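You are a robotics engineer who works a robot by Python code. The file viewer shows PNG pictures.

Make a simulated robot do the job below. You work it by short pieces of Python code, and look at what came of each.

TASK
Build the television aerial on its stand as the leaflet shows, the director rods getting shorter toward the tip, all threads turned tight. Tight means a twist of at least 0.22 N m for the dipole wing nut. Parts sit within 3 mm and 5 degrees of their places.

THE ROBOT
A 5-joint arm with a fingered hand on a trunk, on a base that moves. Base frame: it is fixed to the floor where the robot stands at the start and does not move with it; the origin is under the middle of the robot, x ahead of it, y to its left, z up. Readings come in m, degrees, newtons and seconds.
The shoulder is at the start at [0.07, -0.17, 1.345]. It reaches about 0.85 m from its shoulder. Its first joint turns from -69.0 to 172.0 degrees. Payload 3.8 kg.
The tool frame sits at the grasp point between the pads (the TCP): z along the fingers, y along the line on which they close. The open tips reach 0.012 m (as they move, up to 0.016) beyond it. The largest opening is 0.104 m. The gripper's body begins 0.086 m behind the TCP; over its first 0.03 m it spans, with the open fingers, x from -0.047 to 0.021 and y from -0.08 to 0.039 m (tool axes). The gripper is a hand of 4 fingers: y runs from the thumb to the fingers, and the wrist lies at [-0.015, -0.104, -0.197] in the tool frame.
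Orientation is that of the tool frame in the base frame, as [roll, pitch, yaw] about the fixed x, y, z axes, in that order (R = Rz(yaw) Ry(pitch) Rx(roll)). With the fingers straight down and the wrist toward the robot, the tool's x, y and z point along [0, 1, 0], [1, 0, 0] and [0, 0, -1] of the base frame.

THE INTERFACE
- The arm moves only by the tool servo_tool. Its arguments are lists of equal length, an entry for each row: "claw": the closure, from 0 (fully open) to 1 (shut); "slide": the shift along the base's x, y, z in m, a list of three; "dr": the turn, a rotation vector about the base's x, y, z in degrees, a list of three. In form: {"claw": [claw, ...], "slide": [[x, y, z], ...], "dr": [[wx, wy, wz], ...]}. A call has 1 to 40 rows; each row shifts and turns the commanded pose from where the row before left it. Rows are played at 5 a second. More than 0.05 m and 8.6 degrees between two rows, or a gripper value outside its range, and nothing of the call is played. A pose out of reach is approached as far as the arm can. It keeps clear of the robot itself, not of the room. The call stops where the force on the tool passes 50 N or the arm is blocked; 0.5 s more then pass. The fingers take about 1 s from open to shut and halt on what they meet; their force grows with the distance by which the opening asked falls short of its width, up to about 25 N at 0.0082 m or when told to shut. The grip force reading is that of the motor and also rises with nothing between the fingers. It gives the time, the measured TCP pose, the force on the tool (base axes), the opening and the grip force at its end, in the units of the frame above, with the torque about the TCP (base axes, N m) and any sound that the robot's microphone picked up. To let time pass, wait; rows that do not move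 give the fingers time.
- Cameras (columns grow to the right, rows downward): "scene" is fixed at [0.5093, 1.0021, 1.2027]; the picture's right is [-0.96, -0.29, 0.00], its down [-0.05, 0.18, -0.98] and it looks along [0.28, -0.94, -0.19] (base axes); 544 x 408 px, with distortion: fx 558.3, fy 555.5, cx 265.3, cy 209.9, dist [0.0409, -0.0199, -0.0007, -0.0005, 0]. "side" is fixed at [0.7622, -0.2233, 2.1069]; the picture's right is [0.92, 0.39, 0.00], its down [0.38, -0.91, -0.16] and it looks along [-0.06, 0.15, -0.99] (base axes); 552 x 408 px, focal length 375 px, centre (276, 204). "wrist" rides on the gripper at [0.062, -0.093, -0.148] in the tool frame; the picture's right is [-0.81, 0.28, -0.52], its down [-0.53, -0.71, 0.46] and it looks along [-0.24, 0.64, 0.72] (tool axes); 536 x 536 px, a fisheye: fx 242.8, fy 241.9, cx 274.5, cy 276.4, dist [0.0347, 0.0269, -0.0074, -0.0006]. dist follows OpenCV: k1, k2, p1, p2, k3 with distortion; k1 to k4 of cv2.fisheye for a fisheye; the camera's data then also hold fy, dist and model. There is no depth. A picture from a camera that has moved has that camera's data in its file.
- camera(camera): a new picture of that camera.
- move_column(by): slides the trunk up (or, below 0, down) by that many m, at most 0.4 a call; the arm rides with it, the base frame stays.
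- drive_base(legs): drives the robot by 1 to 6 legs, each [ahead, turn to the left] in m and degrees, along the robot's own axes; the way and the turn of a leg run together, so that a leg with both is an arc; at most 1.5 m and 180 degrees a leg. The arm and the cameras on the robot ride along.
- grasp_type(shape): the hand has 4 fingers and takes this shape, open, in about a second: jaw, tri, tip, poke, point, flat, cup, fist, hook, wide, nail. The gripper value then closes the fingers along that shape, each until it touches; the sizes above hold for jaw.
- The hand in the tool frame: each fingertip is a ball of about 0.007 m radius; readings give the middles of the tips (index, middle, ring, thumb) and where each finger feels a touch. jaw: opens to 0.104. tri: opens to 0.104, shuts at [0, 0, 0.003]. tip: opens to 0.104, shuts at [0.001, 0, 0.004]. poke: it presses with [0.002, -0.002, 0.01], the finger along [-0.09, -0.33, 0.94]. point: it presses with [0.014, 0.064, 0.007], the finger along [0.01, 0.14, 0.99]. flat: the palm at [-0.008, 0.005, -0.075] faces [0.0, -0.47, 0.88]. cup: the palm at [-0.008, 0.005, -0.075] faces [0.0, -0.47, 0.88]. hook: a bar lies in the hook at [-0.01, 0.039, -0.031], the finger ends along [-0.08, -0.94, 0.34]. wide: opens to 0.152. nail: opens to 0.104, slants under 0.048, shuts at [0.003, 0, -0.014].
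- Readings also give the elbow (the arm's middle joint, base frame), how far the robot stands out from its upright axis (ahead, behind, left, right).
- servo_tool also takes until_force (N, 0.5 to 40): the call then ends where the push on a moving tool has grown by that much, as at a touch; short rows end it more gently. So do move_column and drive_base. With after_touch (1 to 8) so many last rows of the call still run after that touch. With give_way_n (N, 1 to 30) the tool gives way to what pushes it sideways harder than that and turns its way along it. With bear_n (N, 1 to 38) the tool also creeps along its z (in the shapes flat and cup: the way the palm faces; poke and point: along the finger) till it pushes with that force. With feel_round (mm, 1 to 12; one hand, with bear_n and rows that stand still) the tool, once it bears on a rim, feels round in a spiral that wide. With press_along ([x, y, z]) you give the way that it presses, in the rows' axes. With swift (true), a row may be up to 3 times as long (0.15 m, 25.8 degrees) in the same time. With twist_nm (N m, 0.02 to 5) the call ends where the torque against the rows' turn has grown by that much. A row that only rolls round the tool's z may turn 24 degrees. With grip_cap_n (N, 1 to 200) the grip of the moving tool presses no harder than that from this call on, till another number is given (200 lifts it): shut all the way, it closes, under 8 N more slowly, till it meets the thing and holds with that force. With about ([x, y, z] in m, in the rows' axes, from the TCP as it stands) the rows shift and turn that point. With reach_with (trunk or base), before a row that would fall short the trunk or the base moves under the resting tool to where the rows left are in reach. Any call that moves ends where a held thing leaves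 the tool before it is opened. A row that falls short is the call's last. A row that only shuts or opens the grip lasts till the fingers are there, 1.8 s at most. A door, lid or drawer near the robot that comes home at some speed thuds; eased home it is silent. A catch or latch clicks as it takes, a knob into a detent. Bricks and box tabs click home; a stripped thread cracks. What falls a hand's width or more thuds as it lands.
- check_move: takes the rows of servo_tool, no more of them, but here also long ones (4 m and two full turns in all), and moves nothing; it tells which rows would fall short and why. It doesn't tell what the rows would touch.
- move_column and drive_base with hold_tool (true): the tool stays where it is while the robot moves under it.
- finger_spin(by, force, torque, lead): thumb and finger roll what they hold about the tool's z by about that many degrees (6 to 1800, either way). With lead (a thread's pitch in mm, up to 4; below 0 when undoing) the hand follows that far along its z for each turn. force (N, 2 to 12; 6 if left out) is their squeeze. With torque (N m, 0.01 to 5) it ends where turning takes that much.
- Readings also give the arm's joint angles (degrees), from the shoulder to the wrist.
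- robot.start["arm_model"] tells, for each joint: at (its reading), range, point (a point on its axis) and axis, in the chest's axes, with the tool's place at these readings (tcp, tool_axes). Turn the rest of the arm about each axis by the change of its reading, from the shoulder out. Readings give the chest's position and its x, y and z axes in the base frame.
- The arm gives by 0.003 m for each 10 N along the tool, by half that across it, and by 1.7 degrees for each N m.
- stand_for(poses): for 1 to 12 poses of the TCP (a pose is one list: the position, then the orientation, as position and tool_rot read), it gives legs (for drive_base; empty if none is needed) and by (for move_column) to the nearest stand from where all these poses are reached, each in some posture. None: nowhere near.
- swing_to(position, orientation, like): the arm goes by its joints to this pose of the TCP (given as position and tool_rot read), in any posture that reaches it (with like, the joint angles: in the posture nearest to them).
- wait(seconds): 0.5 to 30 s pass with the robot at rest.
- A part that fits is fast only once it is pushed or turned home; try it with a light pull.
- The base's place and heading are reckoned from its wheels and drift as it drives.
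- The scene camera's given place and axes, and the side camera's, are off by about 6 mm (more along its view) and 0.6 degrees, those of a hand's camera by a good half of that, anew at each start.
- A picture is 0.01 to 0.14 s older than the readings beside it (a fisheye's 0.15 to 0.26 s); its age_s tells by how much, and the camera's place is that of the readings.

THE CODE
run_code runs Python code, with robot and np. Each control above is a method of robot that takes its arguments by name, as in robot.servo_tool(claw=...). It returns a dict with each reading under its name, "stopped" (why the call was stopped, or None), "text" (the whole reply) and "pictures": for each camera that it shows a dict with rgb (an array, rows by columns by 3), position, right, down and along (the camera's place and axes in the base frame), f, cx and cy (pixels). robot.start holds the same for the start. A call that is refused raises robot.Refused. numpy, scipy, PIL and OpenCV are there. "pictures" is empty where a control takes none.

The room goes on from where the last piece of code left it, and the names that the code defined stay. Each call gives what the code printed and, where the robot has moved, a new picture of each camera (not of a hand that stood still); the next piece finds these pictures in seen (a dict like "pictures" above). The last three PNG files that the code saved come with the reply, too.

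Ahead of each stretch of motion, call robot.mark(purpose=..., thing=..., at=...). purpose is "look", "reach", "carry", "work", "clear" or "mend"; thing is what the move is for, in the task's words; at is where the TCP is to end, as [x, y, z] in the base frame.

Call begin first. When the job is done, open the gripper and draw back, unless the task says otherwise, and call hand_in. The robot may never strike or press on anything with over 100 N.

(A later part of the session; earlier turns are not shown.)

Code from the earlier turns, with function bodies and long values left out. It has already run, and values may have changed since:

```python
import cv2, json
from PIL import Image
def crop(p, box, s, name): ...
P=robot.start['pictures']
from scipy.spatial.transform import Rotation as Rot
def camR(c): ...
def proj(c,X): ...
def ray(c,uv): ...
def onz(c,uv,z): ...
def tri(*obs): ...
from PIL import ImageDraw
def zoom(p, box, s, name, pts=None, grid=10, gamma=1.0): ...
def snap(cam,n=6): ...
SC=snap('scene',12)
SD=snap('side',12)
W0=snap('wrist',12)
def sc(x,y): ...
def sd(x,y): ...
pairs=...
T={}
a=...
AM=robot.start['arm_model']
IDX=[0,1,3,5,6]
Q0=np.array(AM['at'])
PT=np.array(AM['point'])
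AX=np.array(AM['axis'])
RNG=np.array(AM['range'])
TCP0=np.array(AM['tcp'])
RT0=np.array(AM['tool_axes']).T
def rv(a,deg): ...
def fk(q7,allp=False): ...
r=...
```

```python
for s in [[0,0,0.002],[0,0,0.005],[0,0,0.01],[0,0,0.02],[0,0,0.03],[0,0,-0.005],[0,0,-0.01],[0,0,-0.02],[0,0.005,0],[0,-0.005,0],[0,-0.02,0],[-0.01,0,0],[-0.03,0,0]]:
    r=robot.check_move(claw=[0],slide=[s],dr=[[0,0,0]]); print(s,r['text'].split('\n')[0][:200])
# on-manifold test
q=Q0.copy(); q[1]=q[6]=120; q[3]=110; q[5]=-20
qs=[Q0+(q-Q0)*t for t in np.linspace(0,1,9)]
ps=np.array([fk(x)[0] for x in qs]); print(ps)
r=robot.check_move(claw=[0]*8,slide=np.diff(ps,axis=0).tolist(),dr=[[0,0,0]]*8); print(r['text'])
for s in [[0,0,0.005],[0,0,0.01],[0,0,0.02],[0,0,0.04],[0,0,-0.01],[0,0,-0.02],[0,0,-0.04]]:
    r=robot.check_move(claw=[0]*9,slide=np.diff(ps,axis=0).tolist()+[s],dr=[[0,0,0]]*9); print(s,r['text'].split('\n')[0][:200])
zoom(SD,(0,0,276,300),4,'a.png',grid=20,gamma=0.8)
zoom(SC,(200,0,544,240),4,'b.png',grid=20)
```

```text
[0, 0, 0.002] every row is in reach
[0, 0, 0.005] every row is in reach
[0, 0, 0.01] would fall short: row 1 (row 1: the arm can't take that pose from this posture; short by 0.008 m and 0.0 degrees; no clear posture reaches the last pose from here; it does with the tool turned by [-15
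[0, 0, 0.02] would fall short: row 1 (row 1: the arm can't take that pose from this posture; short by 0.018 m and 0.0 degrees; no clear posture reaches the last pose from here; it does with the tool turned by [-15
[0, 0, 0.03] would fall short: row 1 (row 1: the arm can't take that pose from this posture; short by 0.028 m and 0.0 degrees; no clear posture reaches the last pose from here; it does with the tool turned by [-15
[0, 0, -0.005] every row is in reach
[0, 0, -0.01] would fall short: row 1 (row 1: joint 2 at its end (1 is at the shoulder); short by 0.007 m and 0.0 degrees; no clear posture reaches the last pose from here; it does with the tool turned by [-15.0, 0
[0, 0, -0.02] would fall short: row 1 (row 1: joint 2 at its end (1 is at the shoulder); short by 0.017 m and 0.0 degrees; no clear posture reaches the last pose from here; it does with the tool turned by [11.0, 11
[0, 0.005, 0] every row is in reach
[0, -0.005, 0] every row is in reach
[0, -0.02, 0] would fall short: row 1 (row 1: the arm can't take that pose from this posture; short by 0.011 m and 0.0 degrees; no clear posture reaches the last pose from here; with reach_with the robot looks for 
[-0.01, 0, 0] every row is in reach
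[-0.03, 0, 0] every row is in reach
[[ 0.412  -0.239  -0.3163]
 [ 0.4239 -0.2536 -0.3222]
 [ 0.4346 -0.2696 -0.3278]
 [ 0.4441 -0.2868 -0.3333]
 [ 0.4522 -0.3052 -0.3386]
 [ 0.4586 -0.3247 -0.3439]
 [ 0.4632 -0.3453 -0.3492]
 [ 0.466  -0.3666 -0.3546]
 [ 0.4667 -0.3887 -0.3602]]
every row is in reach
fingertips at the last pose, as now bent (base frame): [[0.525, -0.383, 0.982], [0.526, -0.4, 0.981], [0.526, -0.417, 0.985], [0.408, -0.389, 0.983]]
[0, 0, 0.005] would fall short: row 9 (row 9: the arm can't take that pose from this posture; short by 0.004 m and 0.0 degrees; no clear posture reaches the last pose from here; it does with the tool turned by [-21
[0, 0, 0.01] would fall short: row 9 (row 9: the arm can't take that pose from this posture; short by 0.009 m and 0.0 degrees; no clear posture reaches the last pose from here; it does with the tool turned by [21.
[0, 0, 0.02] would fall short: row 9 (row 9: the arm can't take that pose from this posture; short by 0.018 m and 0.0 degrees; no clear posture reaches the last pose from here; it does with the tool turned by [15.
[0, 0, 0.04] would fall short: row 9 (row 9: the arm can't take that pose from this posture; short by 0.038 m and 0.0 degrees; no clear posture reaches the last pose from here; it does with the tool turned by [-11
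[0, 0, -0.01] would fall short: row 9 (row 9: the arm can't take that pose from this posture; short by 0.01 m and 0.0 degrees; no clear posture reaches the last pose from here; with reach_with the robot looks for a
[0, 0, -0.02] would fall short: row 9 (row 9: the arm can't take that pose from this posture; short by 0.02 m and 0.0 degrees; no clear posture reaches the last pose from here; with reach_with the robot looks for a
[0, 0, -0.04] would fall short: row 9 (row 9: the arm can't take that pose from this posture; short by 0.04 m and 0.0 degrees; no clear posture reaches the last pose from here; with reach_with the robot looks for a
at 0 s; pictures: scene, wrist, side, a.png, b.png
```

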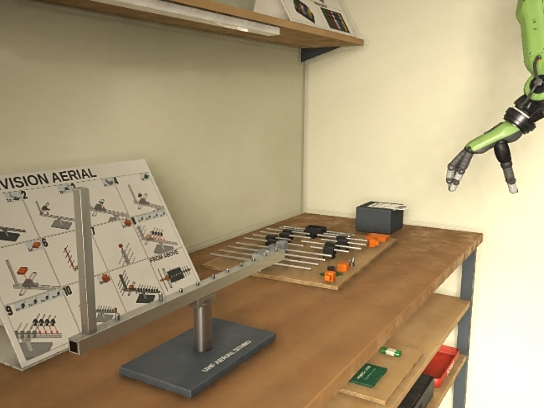

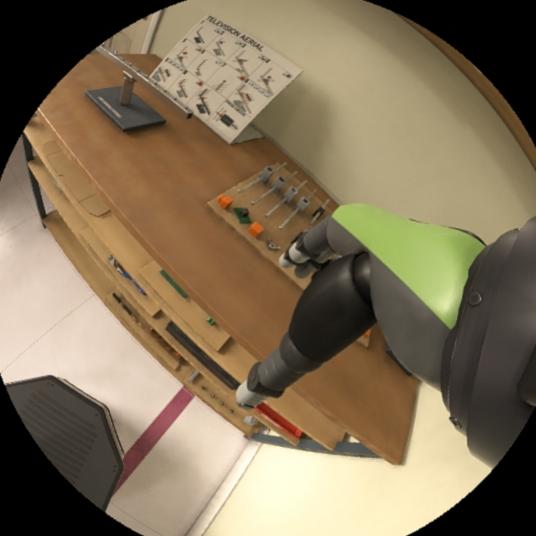

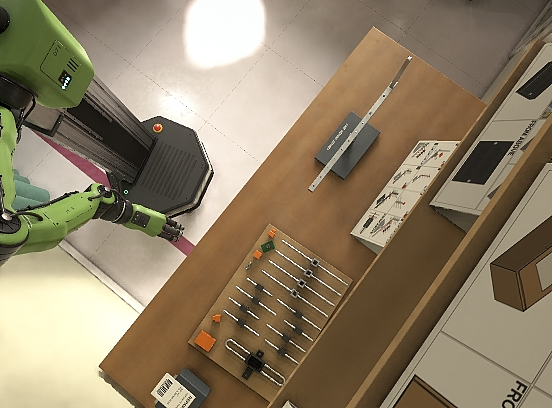

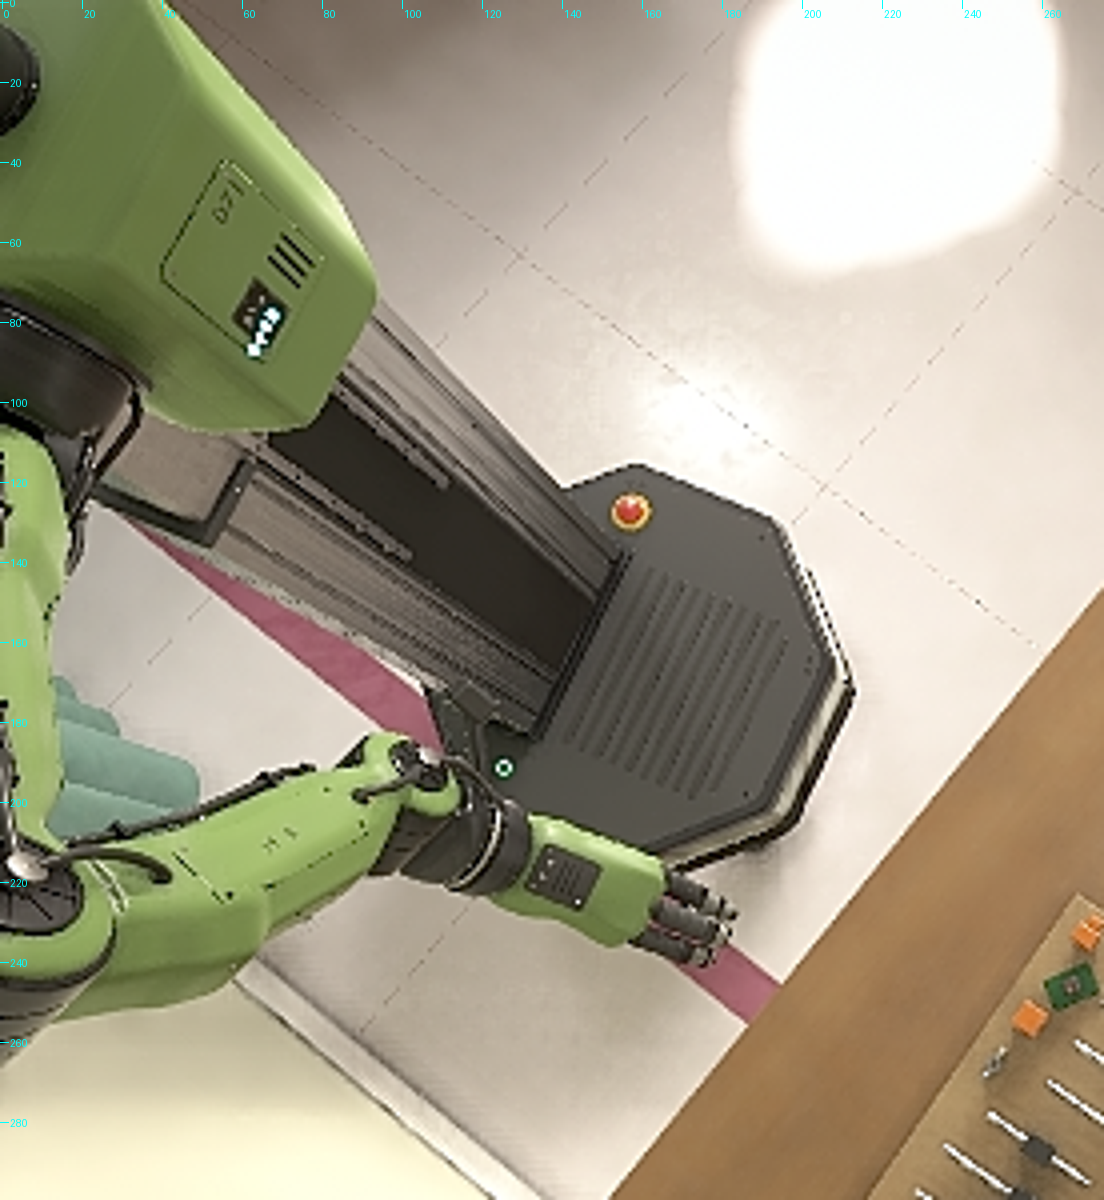

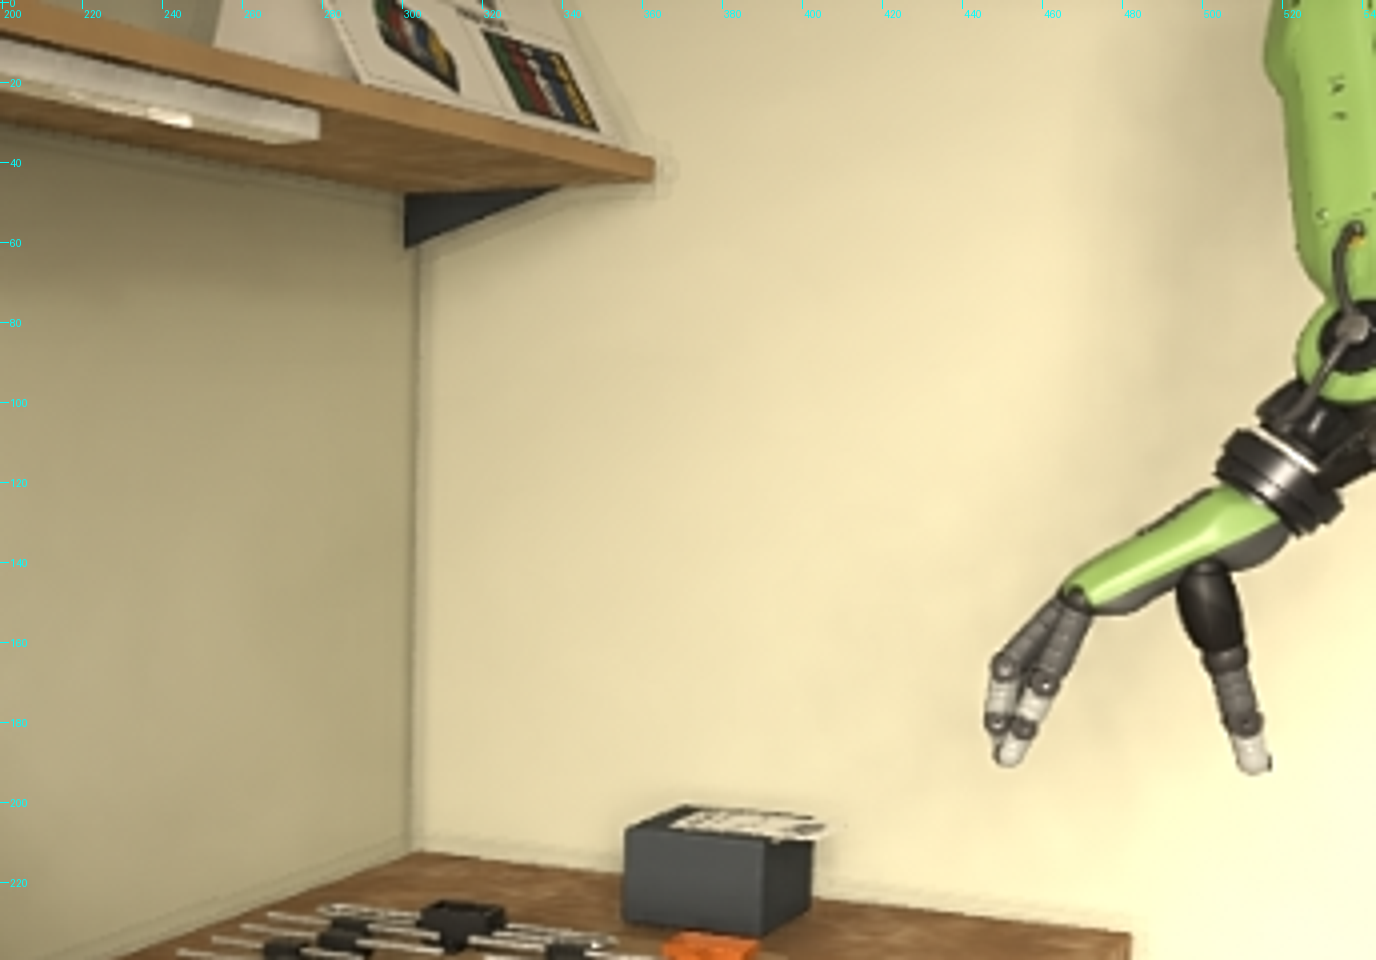

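```python
pins=np.array([T['stud1'],T['stud2']]+[T['p%d'%i] for i in range(1,9)])
pf=np.polyfit(pins[:,1],pins[:,0],1); TH=np.degrees(np.arctan(pf[0])); print('boom angle',TH)
# table edge
e=[onz(SD,np.array(u),0.82) for u in [(99,368),(374,27),(290+497/7,40),(290,40+622/7)]]
print(np.array(e), np.degrees(np.arctan2(e[1][0]-e[0][0],e[1][1]-e[0][1])))
TA=np.degrees(np.arctan2(e[1][0]-e[0][0],e[1][1]-e[0][1]))
RTB=rv([0,0,1],-TH)  # columns: X',Y',Z in base
def toT(p): return np.array(p)@RTB
def toB(p): return np.array(p)@RTB.T
for k in T: print(k,toT(T[k]))
print('edge',toT(np.array(e)))
# shelf front edge: plane from side camera, ray from scene
d1=ray(SD,(268,407)); d2=ray(SD,(551,33)); n=np.cross(d1,d2)
for uv in [(363,39),(210,2)]:
    d=ray(SC,uv); t=n@(SD['position']-SC['position'])/(n@d); print('shelf',toT(SC['position']+t*d))
print('wall foot',[toT(onz(SD,np.array(u),0)) for u in [(66,238),(138,299)]])
print('table back corner',toT(onz(SC,np.array((303,212)),0.82)))
for z in [0,0.2,0.4,0.6]: print('teal',z,[toT(onz(SD,np.array(u),z)) for u in [(49,196),(29,179),(15,170)]])
print('base',[toT(onz(SD,np.array(u),0.25)) for u in [(159,116),(193,130),(209,165),(191,202),(160,213),(140,122)]])
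print('base',[(onz(SD,np.array(u),0.25)) for u in [(159,116),(193,130),(209,165),(191,202),(160,213),(140,122)]])
print('scene cam',toT(SC['position']))
print('leaflet',toT(onz(SD,np.array((351,234)),0.82)),toT(onz(SD,np.array((418,141)),0.82)),toT(onz(SC,np.array((22,370)),0.82)))
zoom(SD,(0,140,140,300),7,'a.png',grid=20,gamma=0.8)
zoom(W0,(0,300,300,536),4,'b.png',grid=20,gamma=0.8)
zoom(SD,(175,215,365,405),7,'c.png',grid=10,gamma=0.6)
```

```text
boom angle 15.142469791975692
[[ 0.3611 -0.7506  0.82  ]
 [ 0.7575  0.7367  0.82  ]
 [ 0.7313  0.6676  0.82  ]
 [ 0.6202  0.242   0.82  ]] 14.92028627424574
standA [0.6681 0.5796 0.8354]
standB [0.7969 0.58   0.8349]
standC [0.6697 0.3601 0.8347]
stud1 [0.7323 0.6378 0.9438]
stud2 [0.7327 0.5594 0.9467]
p1 [0.7325 0.5186 0.9434]
p2 [0.7316 0.4814 0.9432]
p3 [0.7323 0.4416 0.9429]
p4 [0.7319 0.4047 0.943 ]
p5 [0.7312 0.3692 0.9443]
p6 [0.7319 0.3286 0.9433]
p7 [0.7328 0.29   0.9434]
p8 [0.7327 0.2526 0.9443]
posttop [0.7317 0.6833 1.1113]
boardcorner [0.687  0.0804 0.8314]
boardcorner2 [ 0.7181 -0.3851  0.8338]
boardcorner3 [1.023  0.103  0.8341]
plug1 [0.7157 0.0587 0.8443]
cap [ 0.7217 -0.0261  0.8443]
nut [ 0.7202 -0.0738  0.8407]
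plug2 [ 0.7453 -0.2686  0.8442]
lid [ 0.761  -0.3462  0.8463]
dipole [ 0.9257 -0.2938  0.8617]
tablecorner [ 0.5423 -0.6317  0.8184]
edge [[ 0.5447 -0.6302  0.82  ]
 [ 0.5387  0.909   0.82  ]
 [ 0.5315  0.8355  0.82  ]
 [ 0.5354  0.3956  0.82  ]]
shelf [ 0.9276 -0.6039  1.4031]
shelf [0.9402 0.1619 1.4026]
wall foot [array([-0.2268, -0.6245,  0.    ]), array([ 0.3123, -0.6255,  0.    ])]
table back corner [ 1.1572 -0.6552  0.82  ]
teal 0 [array([-0.4681, -0.509 ,  0.    ]), array([-0.6278, -0.5076,  0.    ]), array([-0.7288, -0.519 ,  0.    ])]
teal 0.2 [array([-0.3483, -0.4622,  0.2   ]), array([-0.4928, -0.461 ,  0.2   ]), array([-0.5842, -0.4713,  0.2   ])]
teal 0.4 [array([-0.2285, -0.4155,  0.4   ]), array([-0.3578, -0.4143,  0.4   ]), array([-0.4397, -0.4236,  0.4   ])]
teal 0.6 [array([-0.1086, -0.3687,  0.6   ]), array([-0.2229, -0.3677,  0.6   ]), array([-0.2951, -0.3759,  0.6   ])]
base [array([-0.1606,  0.2122,  0.25  ]), array([0.0285, 0.2631, 0.25  ]), array([0.2134, 0.1702, 0.25  ]), array([ 0.2647, -0.033 ,  0.25  ]), array([ 0.1786, -0.1712,  0.25  ]), array([-0.2169,  0.1263,  0.25  ])]
base [array([-0.0996,  0.2468,  0.25  ]), array([0.0962, 0.2465, 0.25  ]), array([0.2505, 0.1085, 0.25  ]), array([ 0.2469, -0.101 ,  0.25  ]), array([ 0.1277, -0.212 ,  0.25  ]), array([-0.1763,  0.1786,  0.25  ])]
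scene cam [0.2298 1.1003 1.2027]
leaflet [0.9317 0.2256 0.82  ] [0.9238 0.6419 0.82  ] [0.9321 0.6388 0.82  ]
at 0 s; pictures: a.png, b.png, c.png
```

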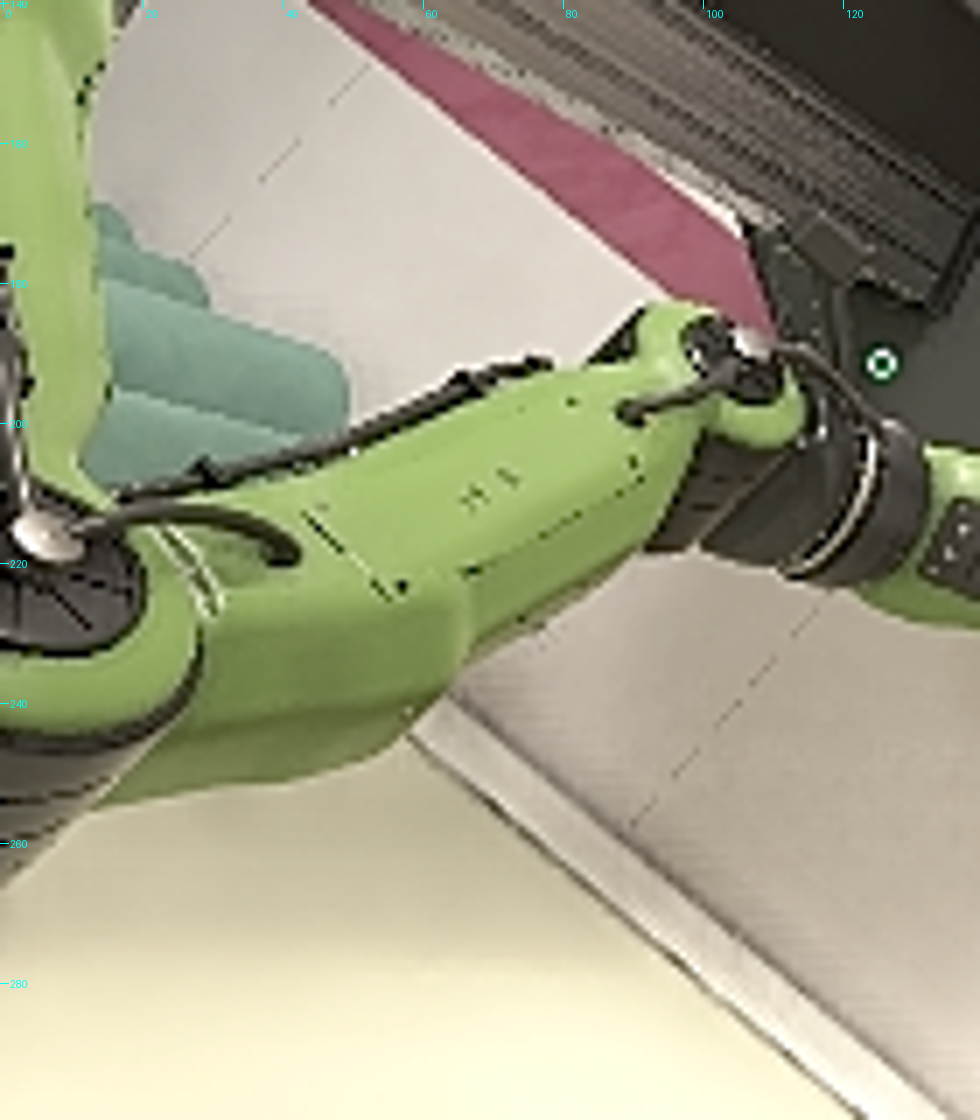

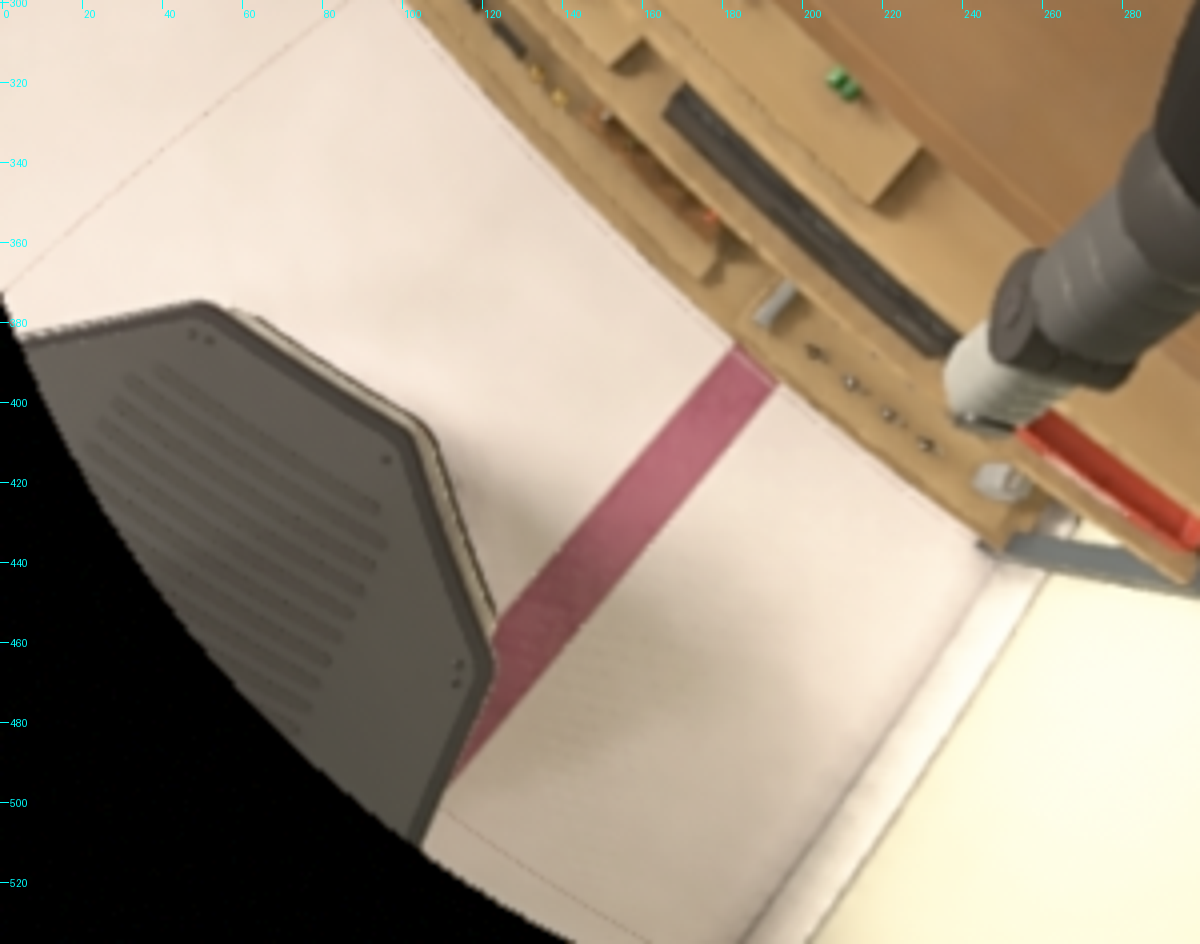

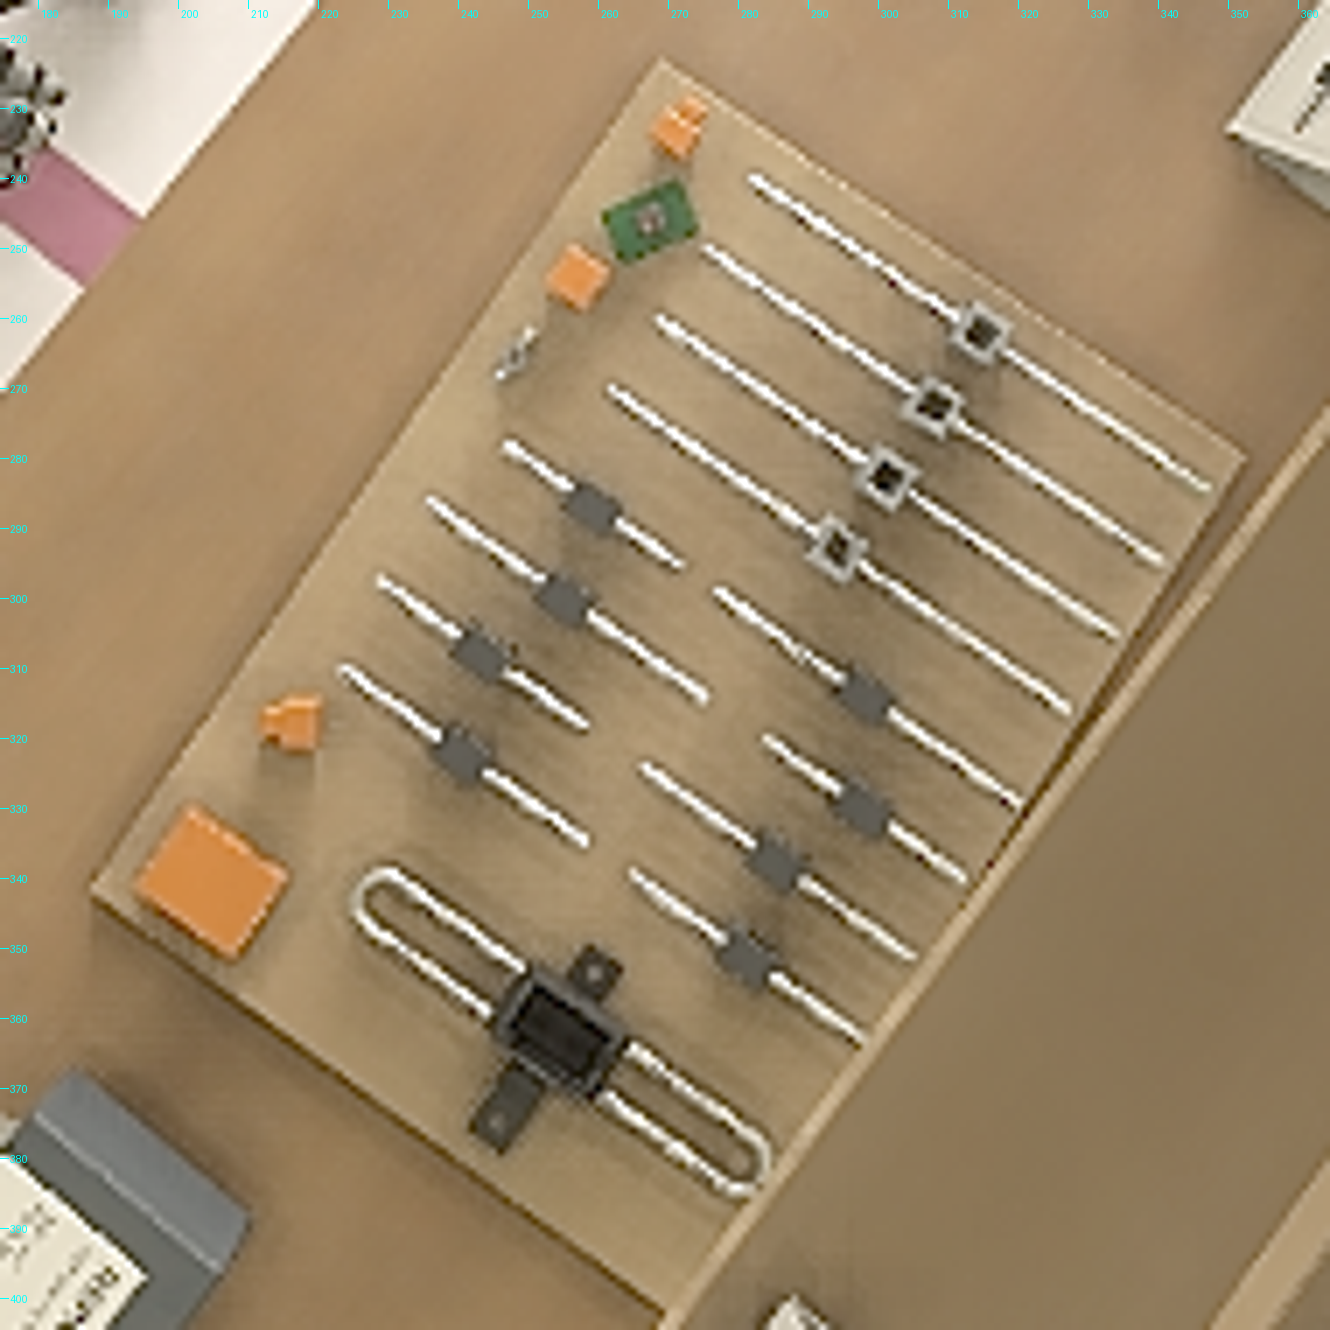

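```python
def s7(x,y): return np.array((175+x/7-.5,215+y/7-.5))
rods={'a':((505,442),(681,566)),'b':((429,497),(708,698)),'c':((378,578),(587,726)),'d':((341,666),(588,843)),
'e':((715,590),(1020,805)),'f':((764,736),(967,880)),'g':((641,764),(915,957)),'h':((630,871),(862,1042)),
'r1':((750,175),(1209,490)),'r2':((705,246),(1163,563)),'r3':((657,316),(1119,635)),'r4':((608,386),(1071,712))}
ROD={}
for k,(a,b) in rods.items():
    z=0.857 if k[0]!='r' else 0.85
    A=toT(onz(SD,s7(*a),z)); B=toT(onz(SD,s7(*b),z)); ROD[k]=(A+B)/2
    print(k,(A+B)/2,'len %.1f'%(1000*np.linalg.norm(A-B)),'ang %.1f'%np.degrees(np.arctan2((B-A)[1],(B-A)[0])))
for k,uv,z in [('hole short',(595,973),0.84),('hole long',(495,1119),0.84),('box',(560,1032),0.862),('pcb',(650,221),0.84),('pcbA',(601,215),0.835),('pcbB',(679,178),0.835),('pcbC',(699,228),0.835),('pcbD',(622,265),0.835),('lidA',(194,805),0.846),('lidB',(288,877),0.846),('lidC',(232,958),0.846),('lidD',(135,884),0.846),('nutA',(499,378),0.845),('nutB',(535,330),0.845)]:
    print(k,toT(onz(SD,s7(*uv),z)))
# analytic-ish solver
def q7(q5): 
    q=np.zeros(7); q[IDX]=q5; return q
LO=RNG[IDX,0]; HI=RNG[IDX,1]
def Rdown(psi): return rv([0,0,1],psi)@np.array([[0,1,0],[1,0,0],[0,0,-1.]])
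def fkJ(q5):
    p,R,pts,axs=fk(q7(q5),True)
    J=np.zeros((6,5)); J[:3]=np.cross(axs,p-pts).T; J[3:]=axs.T
    return p,R,J,pts
def ikxy(xy,R,q,it=40):
    q=np.array(q,float)
    for i in range(it):
        p,Rq,J,_=fkJ(q)
        e=np.r_[np.array(xy)-p[:2],Rot.from_matrix(R@Rq.T).as_rotvec()*0.3]
        if np.abs(e).max()<1e-6: return q,p[2]
        Jr=np.vstack([J[:2],0.3*J[3:]])
        dq=np.linalg.solve(Jr.T@Jr+1e-6*np.eye(5),Jr.T@e); dq=np.degrees(dq); dq*=min(1,20/np.abs(dq).max()); q+=dq
    return None,None
def normal(q5):
    p,R,J,_=fkJ(q5); U,_,_=np.linalg.svd(J); w=U[:,5]; return w/np.linalg.norm(w[:3])
print(ikxy((0.3,-0.55),Rdown(0),[-53,90,80,10,90]))
```

```text
a [ 0.7931 -0.1042  0.857 ] len 99.9 ang 3.6
b [ 0.8102 -0.1444  0.857 ] len 158.5 ang 3.2
c [ 0.7944 -0.1881  0.857 ] len 117.9 ang 3.8
d [ 0.8164 -0.2287  0.857 ] len 138.8 ang 3.7
e [ 0.9465 -0.0946  0.857 ] len 169.3 ang 3.6
f [ 0.9759 -0.1339  0.857 ] len 111.9 ang 3.6
g [ 0.9583 -0.1768  0.857 ] len 150.5 ang 4.0
h [ 0.9725 -0.2187  0.857 ] len 128.5 ang 3.0
r1 [0.8867 0.0702 0.85  ] len 260.6 ang 3.6
r2 [0.8901 0.0302 0.85  ] len 259.6 ang 3.6
r3 [ 0.8929 -0.0092  0.85  ] len 260.5 ang 3.8
r4 [ 0.8955 -0.0499  0.85  ] len 261.5 ang 3.4
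hole short [ 0.9251 -0.2698  0.84  ]
hole long [ 0.9286 -0.3475  0.84  ]
box [ 0.9261 -0.2949  0.862 ]
pcb [0.7321 0.0156 0.84  ]
pcbA [0.7114 0.0034 0.835 ]
pcbB [0.7301 0.0406 0.835 ]
pcbC [0.7525 0.0276 0.835 ]
pcbD [ 0.7343 -0.0091  0.835 ]
lidA [ 0.7328 -0.325   0.846 ]
lidB [ 0.7872 -0.3228  0.846 ]
lidC [ 0.7896 -0.3659  0.846 ]
lidD [ 0.7338 -0.3685  0.846 ]
nutA [ 0.7218 -0.0868  0.845 ]
nutB [ 0.7212 -0.0587  0.845 ]
(array([-53.0075,  79.3326,  83.2052,   6.8041,  79.3395]), np.float64(-0.4876010749442482))
at 0 s; pictures: none, as the robot has not moved
```

```python
import time
S0=np.array([0.0699,-0.1693,0.0001])
def fkv(Q):  # vectorised fk, Q (n,5)
    n=len(Q); R=np.tile(np.eye(3),(n,1,1)); t=np.zeros((n,3))
    for j,i in enumerate(IDX):
        Ri=Rot.from_rotvec(np.outer(np.radians(Q[:,j]-Q0[i]),AX[i]/np.linalg.norm(AX[i]))).as_matrix()
        ti=PT[i]-Ri@PT[i]; t=np.einsum('nij,nj->ni',R,ti)+t; R=R@Ri
    return R@TCP0+t, R@RT0
AT=RT0.T@AX[6]; print('roll axis in tool',AT)
def family(R,n1=220,n4=72):
    # all postures with tool orientation R: param (q1,q4)
    a=R@AT; out=[]
    for q1 in np.linspace(-66,170,n1):
        R1=rv([0,-1,0],q1); al=R1.T@a
        # m = Rx(-q2)(0,-1,0) = (0,-cos q2, sin q2) ; m.al=0
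        for k in (0,180,-180):
            q2=np.degrees(np.arctan2(al[1],al[2]))+k
            if not -23<=q2<=147: continue
            R2=R1@rv([-1,0,0],q2); a2=R2.T@a
            s=np.degrees(np.arctan2(a2[0],-a2[2]))
            R3=R2@rv([0,-1,0],s); Rz=fk(np.zeros(7))[1]
            M=R3.T@R@Rz.T; q7_=-np.degrees(np.arctan2(M[1,0],M[0,0]))
            if abs(q7_)>172: continue
            for q4 in np.linspace(2,144,n4):
                if abs(s-q4)<=115: out.append([q1,q2,q4,s-q4,q7_])
    Q=np.array(out); return Q,fkv(Q)[0]
import matplotlib; matplotlib.use('Agg'); import matplotlib.pyplot as plt
fig,axs=plt.subplots(3,4,figsize=(18,13))
for ax,psi in zip(axs.flat,[-90,-60,-30,-10,10,20,30,45,60,90,120,150]):
    Q,p=family(Rdown(psi),500); m=(p[:,2]>-0.62)&(p[:,2]<0.15)
    s=ax.scatter(p[m,0],p[m,1],c=p[m,2],s=3,vmin=-0.62,vmax=0.15,cmap='jet'); ax.set_title('psi %d'%psi); ax.set_xlim(-.5,.9); ax.set_ylim(-1,.3); ax.grid(); ax.set_aspect(1)
plt.colorbar(s); plt.tight_layout(); plt.savefig('a.png',dpi=80); plt.close()
```

```text
roll axis in tool [-0.      0.6018  0.7987]
Traceback (most recent call last):
  File "code8", line 28, in <module>
    import matplotlib; matplotlib.use('Agg'); import matplotlib.pyplot as plt
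    ^^^^^^^^^^^^^^^^^
ModuleNotFoundError: No module named 'matplotlib'
at 0 s; pictures: none, as the robot has not moved
```

```python
def wsplot(items,name,cols=4,S=260,zr=(-0.62,0.15)):
    w,h=int(1.4*S),int(1.4*S); rows=-(-len(items)//cols); im=Image.new('RGB',(w*cols,h*rows),'white'); d=ImageDraw.Draw(im)
    cm=cv2.applyColorMap(np.arange(256,dtype=np.uint8)[:,None],cv2.COLORMAP_JET)[:,0,::-1]
    for k,(title,p) in enumerate(items):
        ox,oy=(k%cols)*w,(k//cols)*h
        f=lambda x,y:(ox+(x+.5)*S,oy+(0.35-y)*S)
        for x,y,z in p[np.argsort(p[:,2])[::-1]]:
            if zr[0]<z<zr[1]:
                u,v=f(x,y); d.rectangle([u-1,v-1,u+1,v+1],fill=tuple(int(c) for c in cm[int(255*(z-zr[0])/(zr[1]-zr[0]))]))
        for g in np.arange(-0.4,0.9,0.2): d.line([f(g,0.3),f(g,-1)],fill=(150,150,150)); d.text(f(g,-1),'%.1f'%g,fill='black')
        for g in np.arange(-1,0.3,0.2): d.line([f(-.45,g),f(.85,g)],fill=(150,150,150)); d.text(f(-.5,g),'%.1f'%g,fill='black')
        u,v=f(0,0); d.ellipse([u-.27*S,v-.27*S,u+.27*S,v+.27*S],outline='black'); d.text((ox+100,oy+2),title,fill='red')
    im.save(name)
t0=time.time()
FAM={psi:family(Rdown(psi),400) for psi in [-90,-60,-30,-10,10,20,30,45,60,90,120,150]}
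wsplot([('psi %d'%k,v[1]) for k,v in FAM.items()],'a.png'); print(time.time()-t0)
```

```text
3.6958742141723633
at 0 s; pictures: a.png
```

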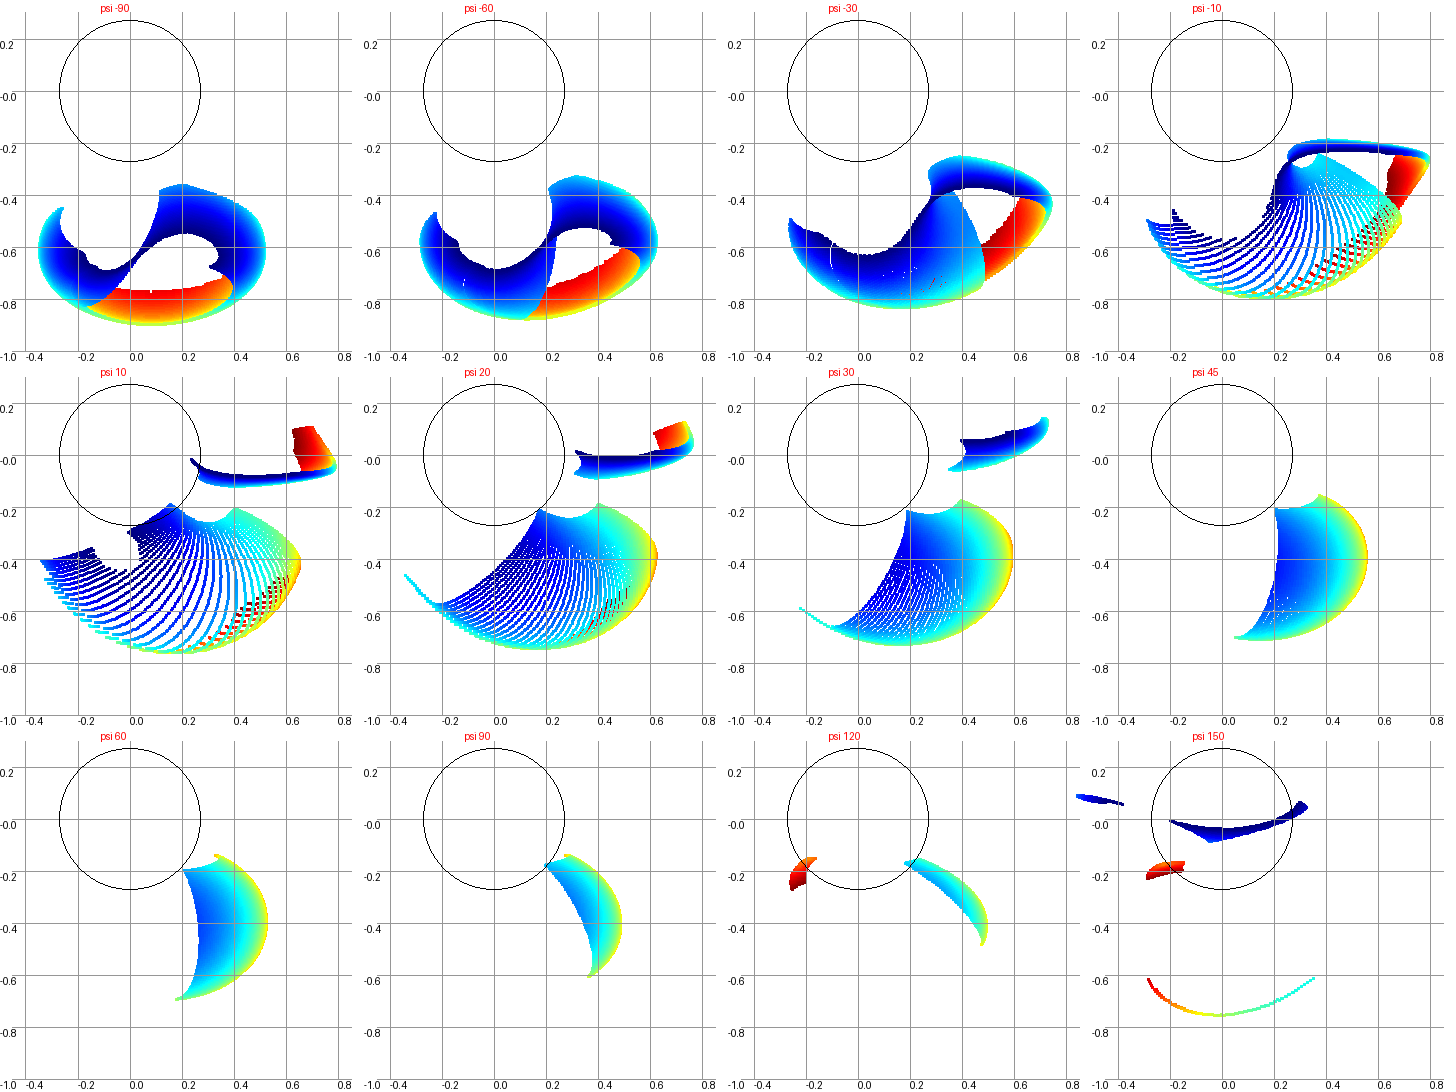

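```python
print('leg foot',toT(onz(W0,np.array((245,436)),0.0)), 'wall foot',toT(onz(W0,np.array((186,534)),0.0)))
for z in (0.1,0.15,0.2): print(z,[toT(onz(W0,np.array(u),z)) for u in [(103,303),(183,385),(245,432)]])
print('table edge in wrist',[toT(onz(W0,np.array(u),0.82)) for u in [(402,464),(38,110),(196,302)]])
print('base in wrist',[(onz(W0,np.array(u),0.25)) for u in [(50,374),(103,408),(123,464)]])
LX=0.228
def show(name,X,Y,Z,psi,by,g=[-53,90,80,10,90]):
    xy=(Y-by,-(X-LX)); q,z=ikxy(xy,Rdown(psi),g)
    if q is None: print(name,'none'); return
    print(name,np.round(xy,3),np.round(q,1),'zrel %.3f chest %.3f'%(z,Z-z),'n',np.round(normal(q),2))
show('dipole',.926,-.295,.85,3.6,-.31)
show('lid',.761,-.346,.84,3.6,-.32)
show('plug2',.745,-.269,.84,3.6,-.32)
for k in 'abcdefgh':
    for dx in (0.15,0.25): show(k,ROD[k][0],ROD[k][1],.85,3.6,ROD[k][1]-dx)
for dx in (0.2,0.3,0.4,0.45,0.5,0.55,0.6): show('boom',.732,0.5,.96,0,0.5-dx)
```

```text
leg foot [ 0.5605 -0.6     0.    ] wall foot [ 0.0134 -0.6365  0.    ]
0.1 [array([0.5465, 0.2982, 0.1   ]), array([ 0.5477, -0.1951,  0.1   ]), array([ 0.5579, -0.5455,  0.1   ])]
0.15 [array([0.5375, 0.2804, 0.15  ]), array([ 0.5386, -0.19  ,  0.15  ]), array([ 0.5484, -0.5242,  0.15  ])]
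0.2 [array([0.5285, 0.2625, 0.2   ]), array([ 0.5295, -0.185 ,  0.2   ]), array([ 0.5389, -0.5028,  0.2   ])]
table edge in wrist [array([ 0.5452, -0.6398,  0.82  ]), array([0.5346, 0.573 , 0.82  ]), array([ 0.5279, -0.0504,  0.82  ])]
base in wrist [array([0.2481, 0.1118, 0.25  ]), array([ 0.2492, -0.0995,  0.25  ]), array([ 0.1114, -0.2379,  0.25  ])]
dipole [ 0.015 -0.698] [-54.1  63.7  21.7  70.7  60.8] zrel -0.443 chest 1.293 n [-0.19 -0.86 -0.47  0.19 -0.06  0.09]
lid [-0.026 -0.533] [-55.3  44.3  47.9  45.2  41.4] zrel -0.603 chest 1.443 n [-0.07 -0.5  -0.86  0.23  0.04  0.14]
plug2 [ 0.051 -0.517] [-55.   47.7  62.   30.9  44.8] zrel -0.607 chest 1.447 n [ 0.15 -0.4  -0.9   0.22  0.11  0.14]
a [ 0.15  -0.565] [-54.3  61.1  67.3  25.2  58.2] zrel -0.558 chest 1.408 n [ 0.31 -0.41 -0.85  0.16  0.11  0.1 ]
a [ 0.25  -0.565] [-53.7  73.5  76.4  15.9  70.6] zrel -0.511 chest 1.361 n [ 0.47 -0.32 -0.82  0.1   0.09  0.06]
b [ 0.15  -0.582] [-54.2  62.6  64.3  28.2  59.7] zrel -0.550 chest 1.400 n [ 0.29 -0.46 -0.84  0.16  0.09  0.1 ]
b [ 0.25  -0.582] [-53.7  74.6  73.1  19.2  71.7] zrel -0.503 chest 1.353 n [ 0.46 -0.37 -0.81  0.11  0.08  0.06]
c [ 0.15  -0.566] [-54.3  61.3  67.1  25.4  58.4] zrel -0.558 chest 1.408 n [ 0.31 -0.42 -0.85  0.16  0.11  0.1 ]
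c [ 0.25  -0.566] [-53.7  73.6  76.1  16.2  70.7] zrel -0.510 chest 1.360 n [ 0.47 -0.32 -0.82  0.1   0.09  0.06]
d [ 0.15  -0.588] [-54.2  63.1  63.2  29.2  60.2] zrel -0.546 chest 1.396 n [ 0.29 -0.48 -0.83  0.16  0.09  0.1 ]
d [ 0.25  -0.588] [-53.6  75.   71.8  20.4  72.1] zrel -0.500 chest 1.350 n [ 0.45 -0.39 -0.8   0.11  0.08  0.06]
e [ 0.15  -0.719] [-53.6  75.2  34.4  57.9  72.3] zrel -0.419 chest 1.269 n [ 0.1  -0.85 -0.52  0.19  0.    0.1 ]
e [ 0.25  -0.719] [-53.2  85.1  41.1  51.1  82.2] zrel -0.381 chest 1.231 n [ 0.29 -0.82 -0.5   0.17  0.02  0.09]
f [ 0.15  -0.748] [-53.5  79.1  23.7  68.5  76.3] zrel -0.359 chest 1.209 n [ 0.04 -0.94 -0.35  0.19 -0.02  0.1 ]
f [ 0.25  -0.748] [-53.1  88.8  29.9  62.3  85.9] zrel -0.321 chest 1.171 n [ 0.23 -0.91 -0.34  0.19  0.01  0.1 ]
g [ 0.15 -0.73] [-53.6  76.6  30.6  61.6  73.8] zrel -0.399 chest 1.249 n [ 0.08 -0.88 -0.46  0.19 -0.01  0.1 ]
g [ 0.25 -0.73] [-53.2  86.4  37.1  55.1  83.5] zrel -0.361 chest 1.211 n [ 0.27 -0.85 -0.45  0.18  0.02  0.09]
h [ 0.15  -0.745] [-53.5  78.6  25.2  67.   75.7] zrel -0.368 chest 1.218 n [ 0.04 -0.93 -0.38  0.19 -0.01  0.1 ]
h [ 0.25  -0.745] [-53.1  88.3  31.4  60.8  85.4] zrel -0.330 chest 1.180 n [ 0.24 -0.9  -0.36  0.19  0.01  0.1 ]
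boom [ 0.2   -0.504] [-53.   60.3  83.2   6.8  60.3] zrel -0.563 chest 1.523 n [ 0.5  -0.19 -0.84  0.12  0.17  0.08]
boom [ 0.3   -0.504] [-53.   77.2  92.2  -2.2  77.2] zrel -0.496 chest 1.456 n [ 0.59 -0.07 -0.81  0.04  0.11  0.03]
boom [ 0.4   -0.504] [-53.   97.4  93.4  -3.3  97.4] zrel -0.421 chest 1.381 n [ 0.61 -0.05 -0.79  0.03 -0.01  0.02]
boom [ 0.45  -0.504] [-53.  107.3  90.6  -0.6 107.3] zrel -0.382 chest 1.342 n [ 0.62 -0.09 -0.78  0.05 -0.06  0.04]
boom [ 0.5   -0.504] [-53.  116.5  85.7   4.3 116.5] zrel -0.340 chest 1.300 n [-0.66  0.16  0.74 -0.1   0.09 -0.07]
boom [ 0.55  -0.504] [-53.  124.8  78.3  11.7 124.8] zrel -0.291 chest 1.251 n [ 0.71 -0.25 -0.66  0.16 -0.11  0.11]
boom [ 0.6   -0.504] [-53.  132.6  67.6  22.4 132.6] zrel -0.227 chest 1.187 n [ 0.79 -0.35 -0.51  0.22 -0.09  0.16]
at 0 s; pictures: none, as the robot has not moved
```

```python
ST=dict(robot.start); LOG=[]
def upd(r,pr=True):
    global ST
    ST={**ST,**{k:v for k,v in r.items() if k!='pictures'}}; LOG.append({k:v for k,v in r.items() if k!='pictures'})
    if pr:
        print('t',r.get('clock'),'stop:',r['stopped'],'| T',np.round(toT(ST['position']),4),'rot',ST['tool_rot'],'F',ST['contact_force'],'tq',ST['ft_torque'],'gap',ST['finger_gap'],'gf',ST['gripper_force'])
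    return r
def mark(p,thing,atT): robot.mark(purpose=p,thing=thing,at=[float(round(x,4)) for x in toB(atT)])
mark('reach','dipole',[0.926,-0.295,0.95])
r=upd(robot.grasp_type(shape='tri')); print(r['text'])
r=upd(robot.drive_base(legs=[[0.12,0],[0.196,74.8]])); print(r['text'])
```

```text
t 0.9 stop: None | T [ 0.4599 -0.1241  1.0293] rot [180.0, 0.0, 89.9] F [-0.4, -0.1, 0.6] tq [0.0, -0.02, 0.01] gap 0.1018 gf 0.0
clock: 0.9
position: [0.4115, -0.2399, 1.0293]
tool_rot: [180.0, 0.0, 89.9]
contact_force: [-0.4, -0.1, 0.6]
ft_torque: [0.0, -0.02, 0.01]
finger_gap: 0.1018
gripper_force: 0.0
shape: tri
fingertips: [[0.0079, 0.0573, 0.0032], [-0.0094, 0.059, 0.0038], [-0.0248, -0.0071, -0.0498], [-0.0006, -0.0587, 0.0019]]
joint angles: [-53.0, 144.4, 0.0, 139.0, 0.0, -49.0, 144.4]
elbow: [0.3071, -0.3652, 1.4869]
trunk travel left (down, up): [-0.797, 0.143]
robot x, y, heading: [-0.0043, -0.0012, 0.1]
stands out: [0.488, 0.272, 0.309, 0.443]
chest position: [-0.0001, 0.0001, 1.343]
chest axes: [[1.0, 0.0, 0.0], [0.0, 1.0, 0.0002], [0.0, -0.0002, 1.0]]
t 5.5 stop: None | T [0.4618 0.5945 1.0284] rot [180.0, 0.1, 165.9] F [0.3, -0.6, 0.0] tq [0.01, -0.03, -0.02] gap 0.1018 gf 0.0
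clock: 5.5
position: [0.6011, 0.4532, 1.0284]
tool_rot: [180.0, 0.1, 165.9]
contact_force: [0.3, -0.6, 0.0]
ft_torque: [0.01, -0.03, -0.02]
finger_gap: 0.1018
gripper_force: 0.0
shape: tri
fingertips: [[0.0079, 0.0573, 0.0032], [-0.0094, 0.059, 0.0038], [-0.0247, -0.0073, -0.0551], [0.0007, -0.0604, 0.0015]]
joint angles: [-53.0, 144.5, 0.0, 138.9, 0.0, -48.9, 144.5]
elbow: [0.6988, 0.3217, 1.4888]
trunk travel left (down, up): [-0.797, 0.143]
robot x, y, heading: [0.2682, 0.1137, 75.9]
stands out: [0.488, 0.272, 0.309, 0.442]
chest position: [0.2683, 0.1104, 1.3457]
chest axes: [[0.2426, 0.9701, 0.0008], [-0.9701, 0.2426, 0.0004], [0.0002, -0.0009, 1.0]]
at 6 s; pictures: scene, wrist, side
```

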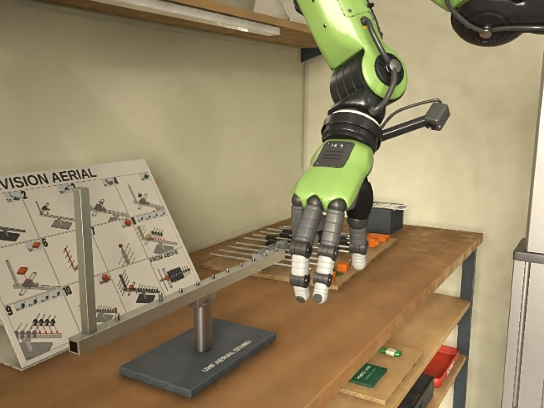

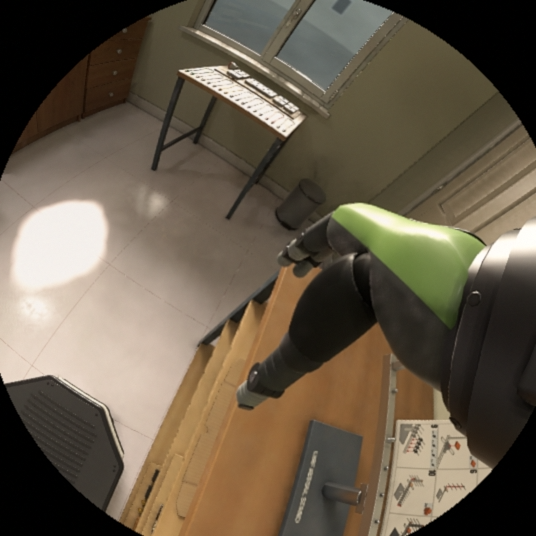

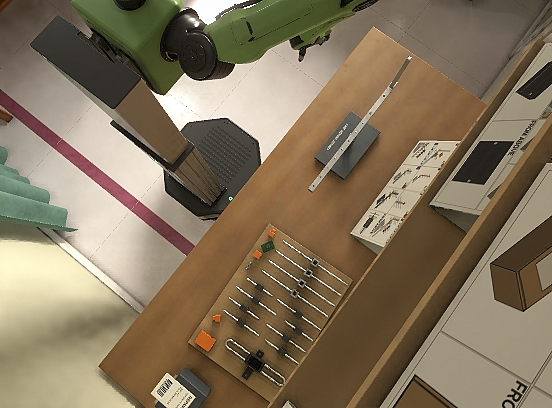

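```python
W1=snap('wrist',10); S1=snap('scene',6); D1=snap('side',6)
def vcam(c,lookB,fov=40,size=900,up=(0,0,1),gamma=1.0):
    # virtual pinhole view from camera c toward point
    z=np.array(lookB,float)-c['position']; z/=np.linalg.norm(z); x=np.cross(z,up); x/=np.linalg.norm(x); y=np.cross(z,x)
    f=size/2/np.tan(np.radians(fov/2)); u,v=np.meshgrid(np.arange(size),np.arange(size))
    D=((u-size/2+.5)/f)[...,None]*x+((v-size/2+.5)/f)[...,None]*y+z
    uv=proj(c,c['position']+D.reshape(-1,3)).reshape(size,size,2).astype(np.float32)
    src=c.get('rgbf',c['rgb']).astype(np.float32)
    im=np.clip(cv2.remap(src,uv[...,0],uv[...,1],cv2.INTER_CUBIC),0,255)
    im=(255*(im/255)**gamma).astype(np.uint8)
    return dict(position=c['position'],right=x,down=y,along=z,f=f,cx=size/2-.5,cy=size/2-.5,rgb=im)
v=vcam(W1,toB([0.98,0.52,0.92]),35); Image.fromarray(v['rgb']).save('a.png')
pts=np.vstack([proj(W1,[T[k] for k in T if k[0] in 'sp']),proj(W1,toB([[0.538,y,0.82] for y in np.arange(0.3,0.92,0.05)]))])
zoom(W1,(170,260,470,536),4,'b.png',pts=pts)
print('edge',[toT(onz(W1,np.array(u),0.82)) for u in [(186,534),(232,400),(280,272)]])
print(W1['position'],ST['position'])
```

```text
edge [array([0.5382, 0.3602, 0.82  ]), array([0.5272, 0.5673, 0.82  ]), array([0.5212, 0.8396, 0.82  ])]
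[0.5178 0.3786 1.1772] [0.6011, 0.4532, 1.0284]
at 6 s; pictures: a.png, b.png
```

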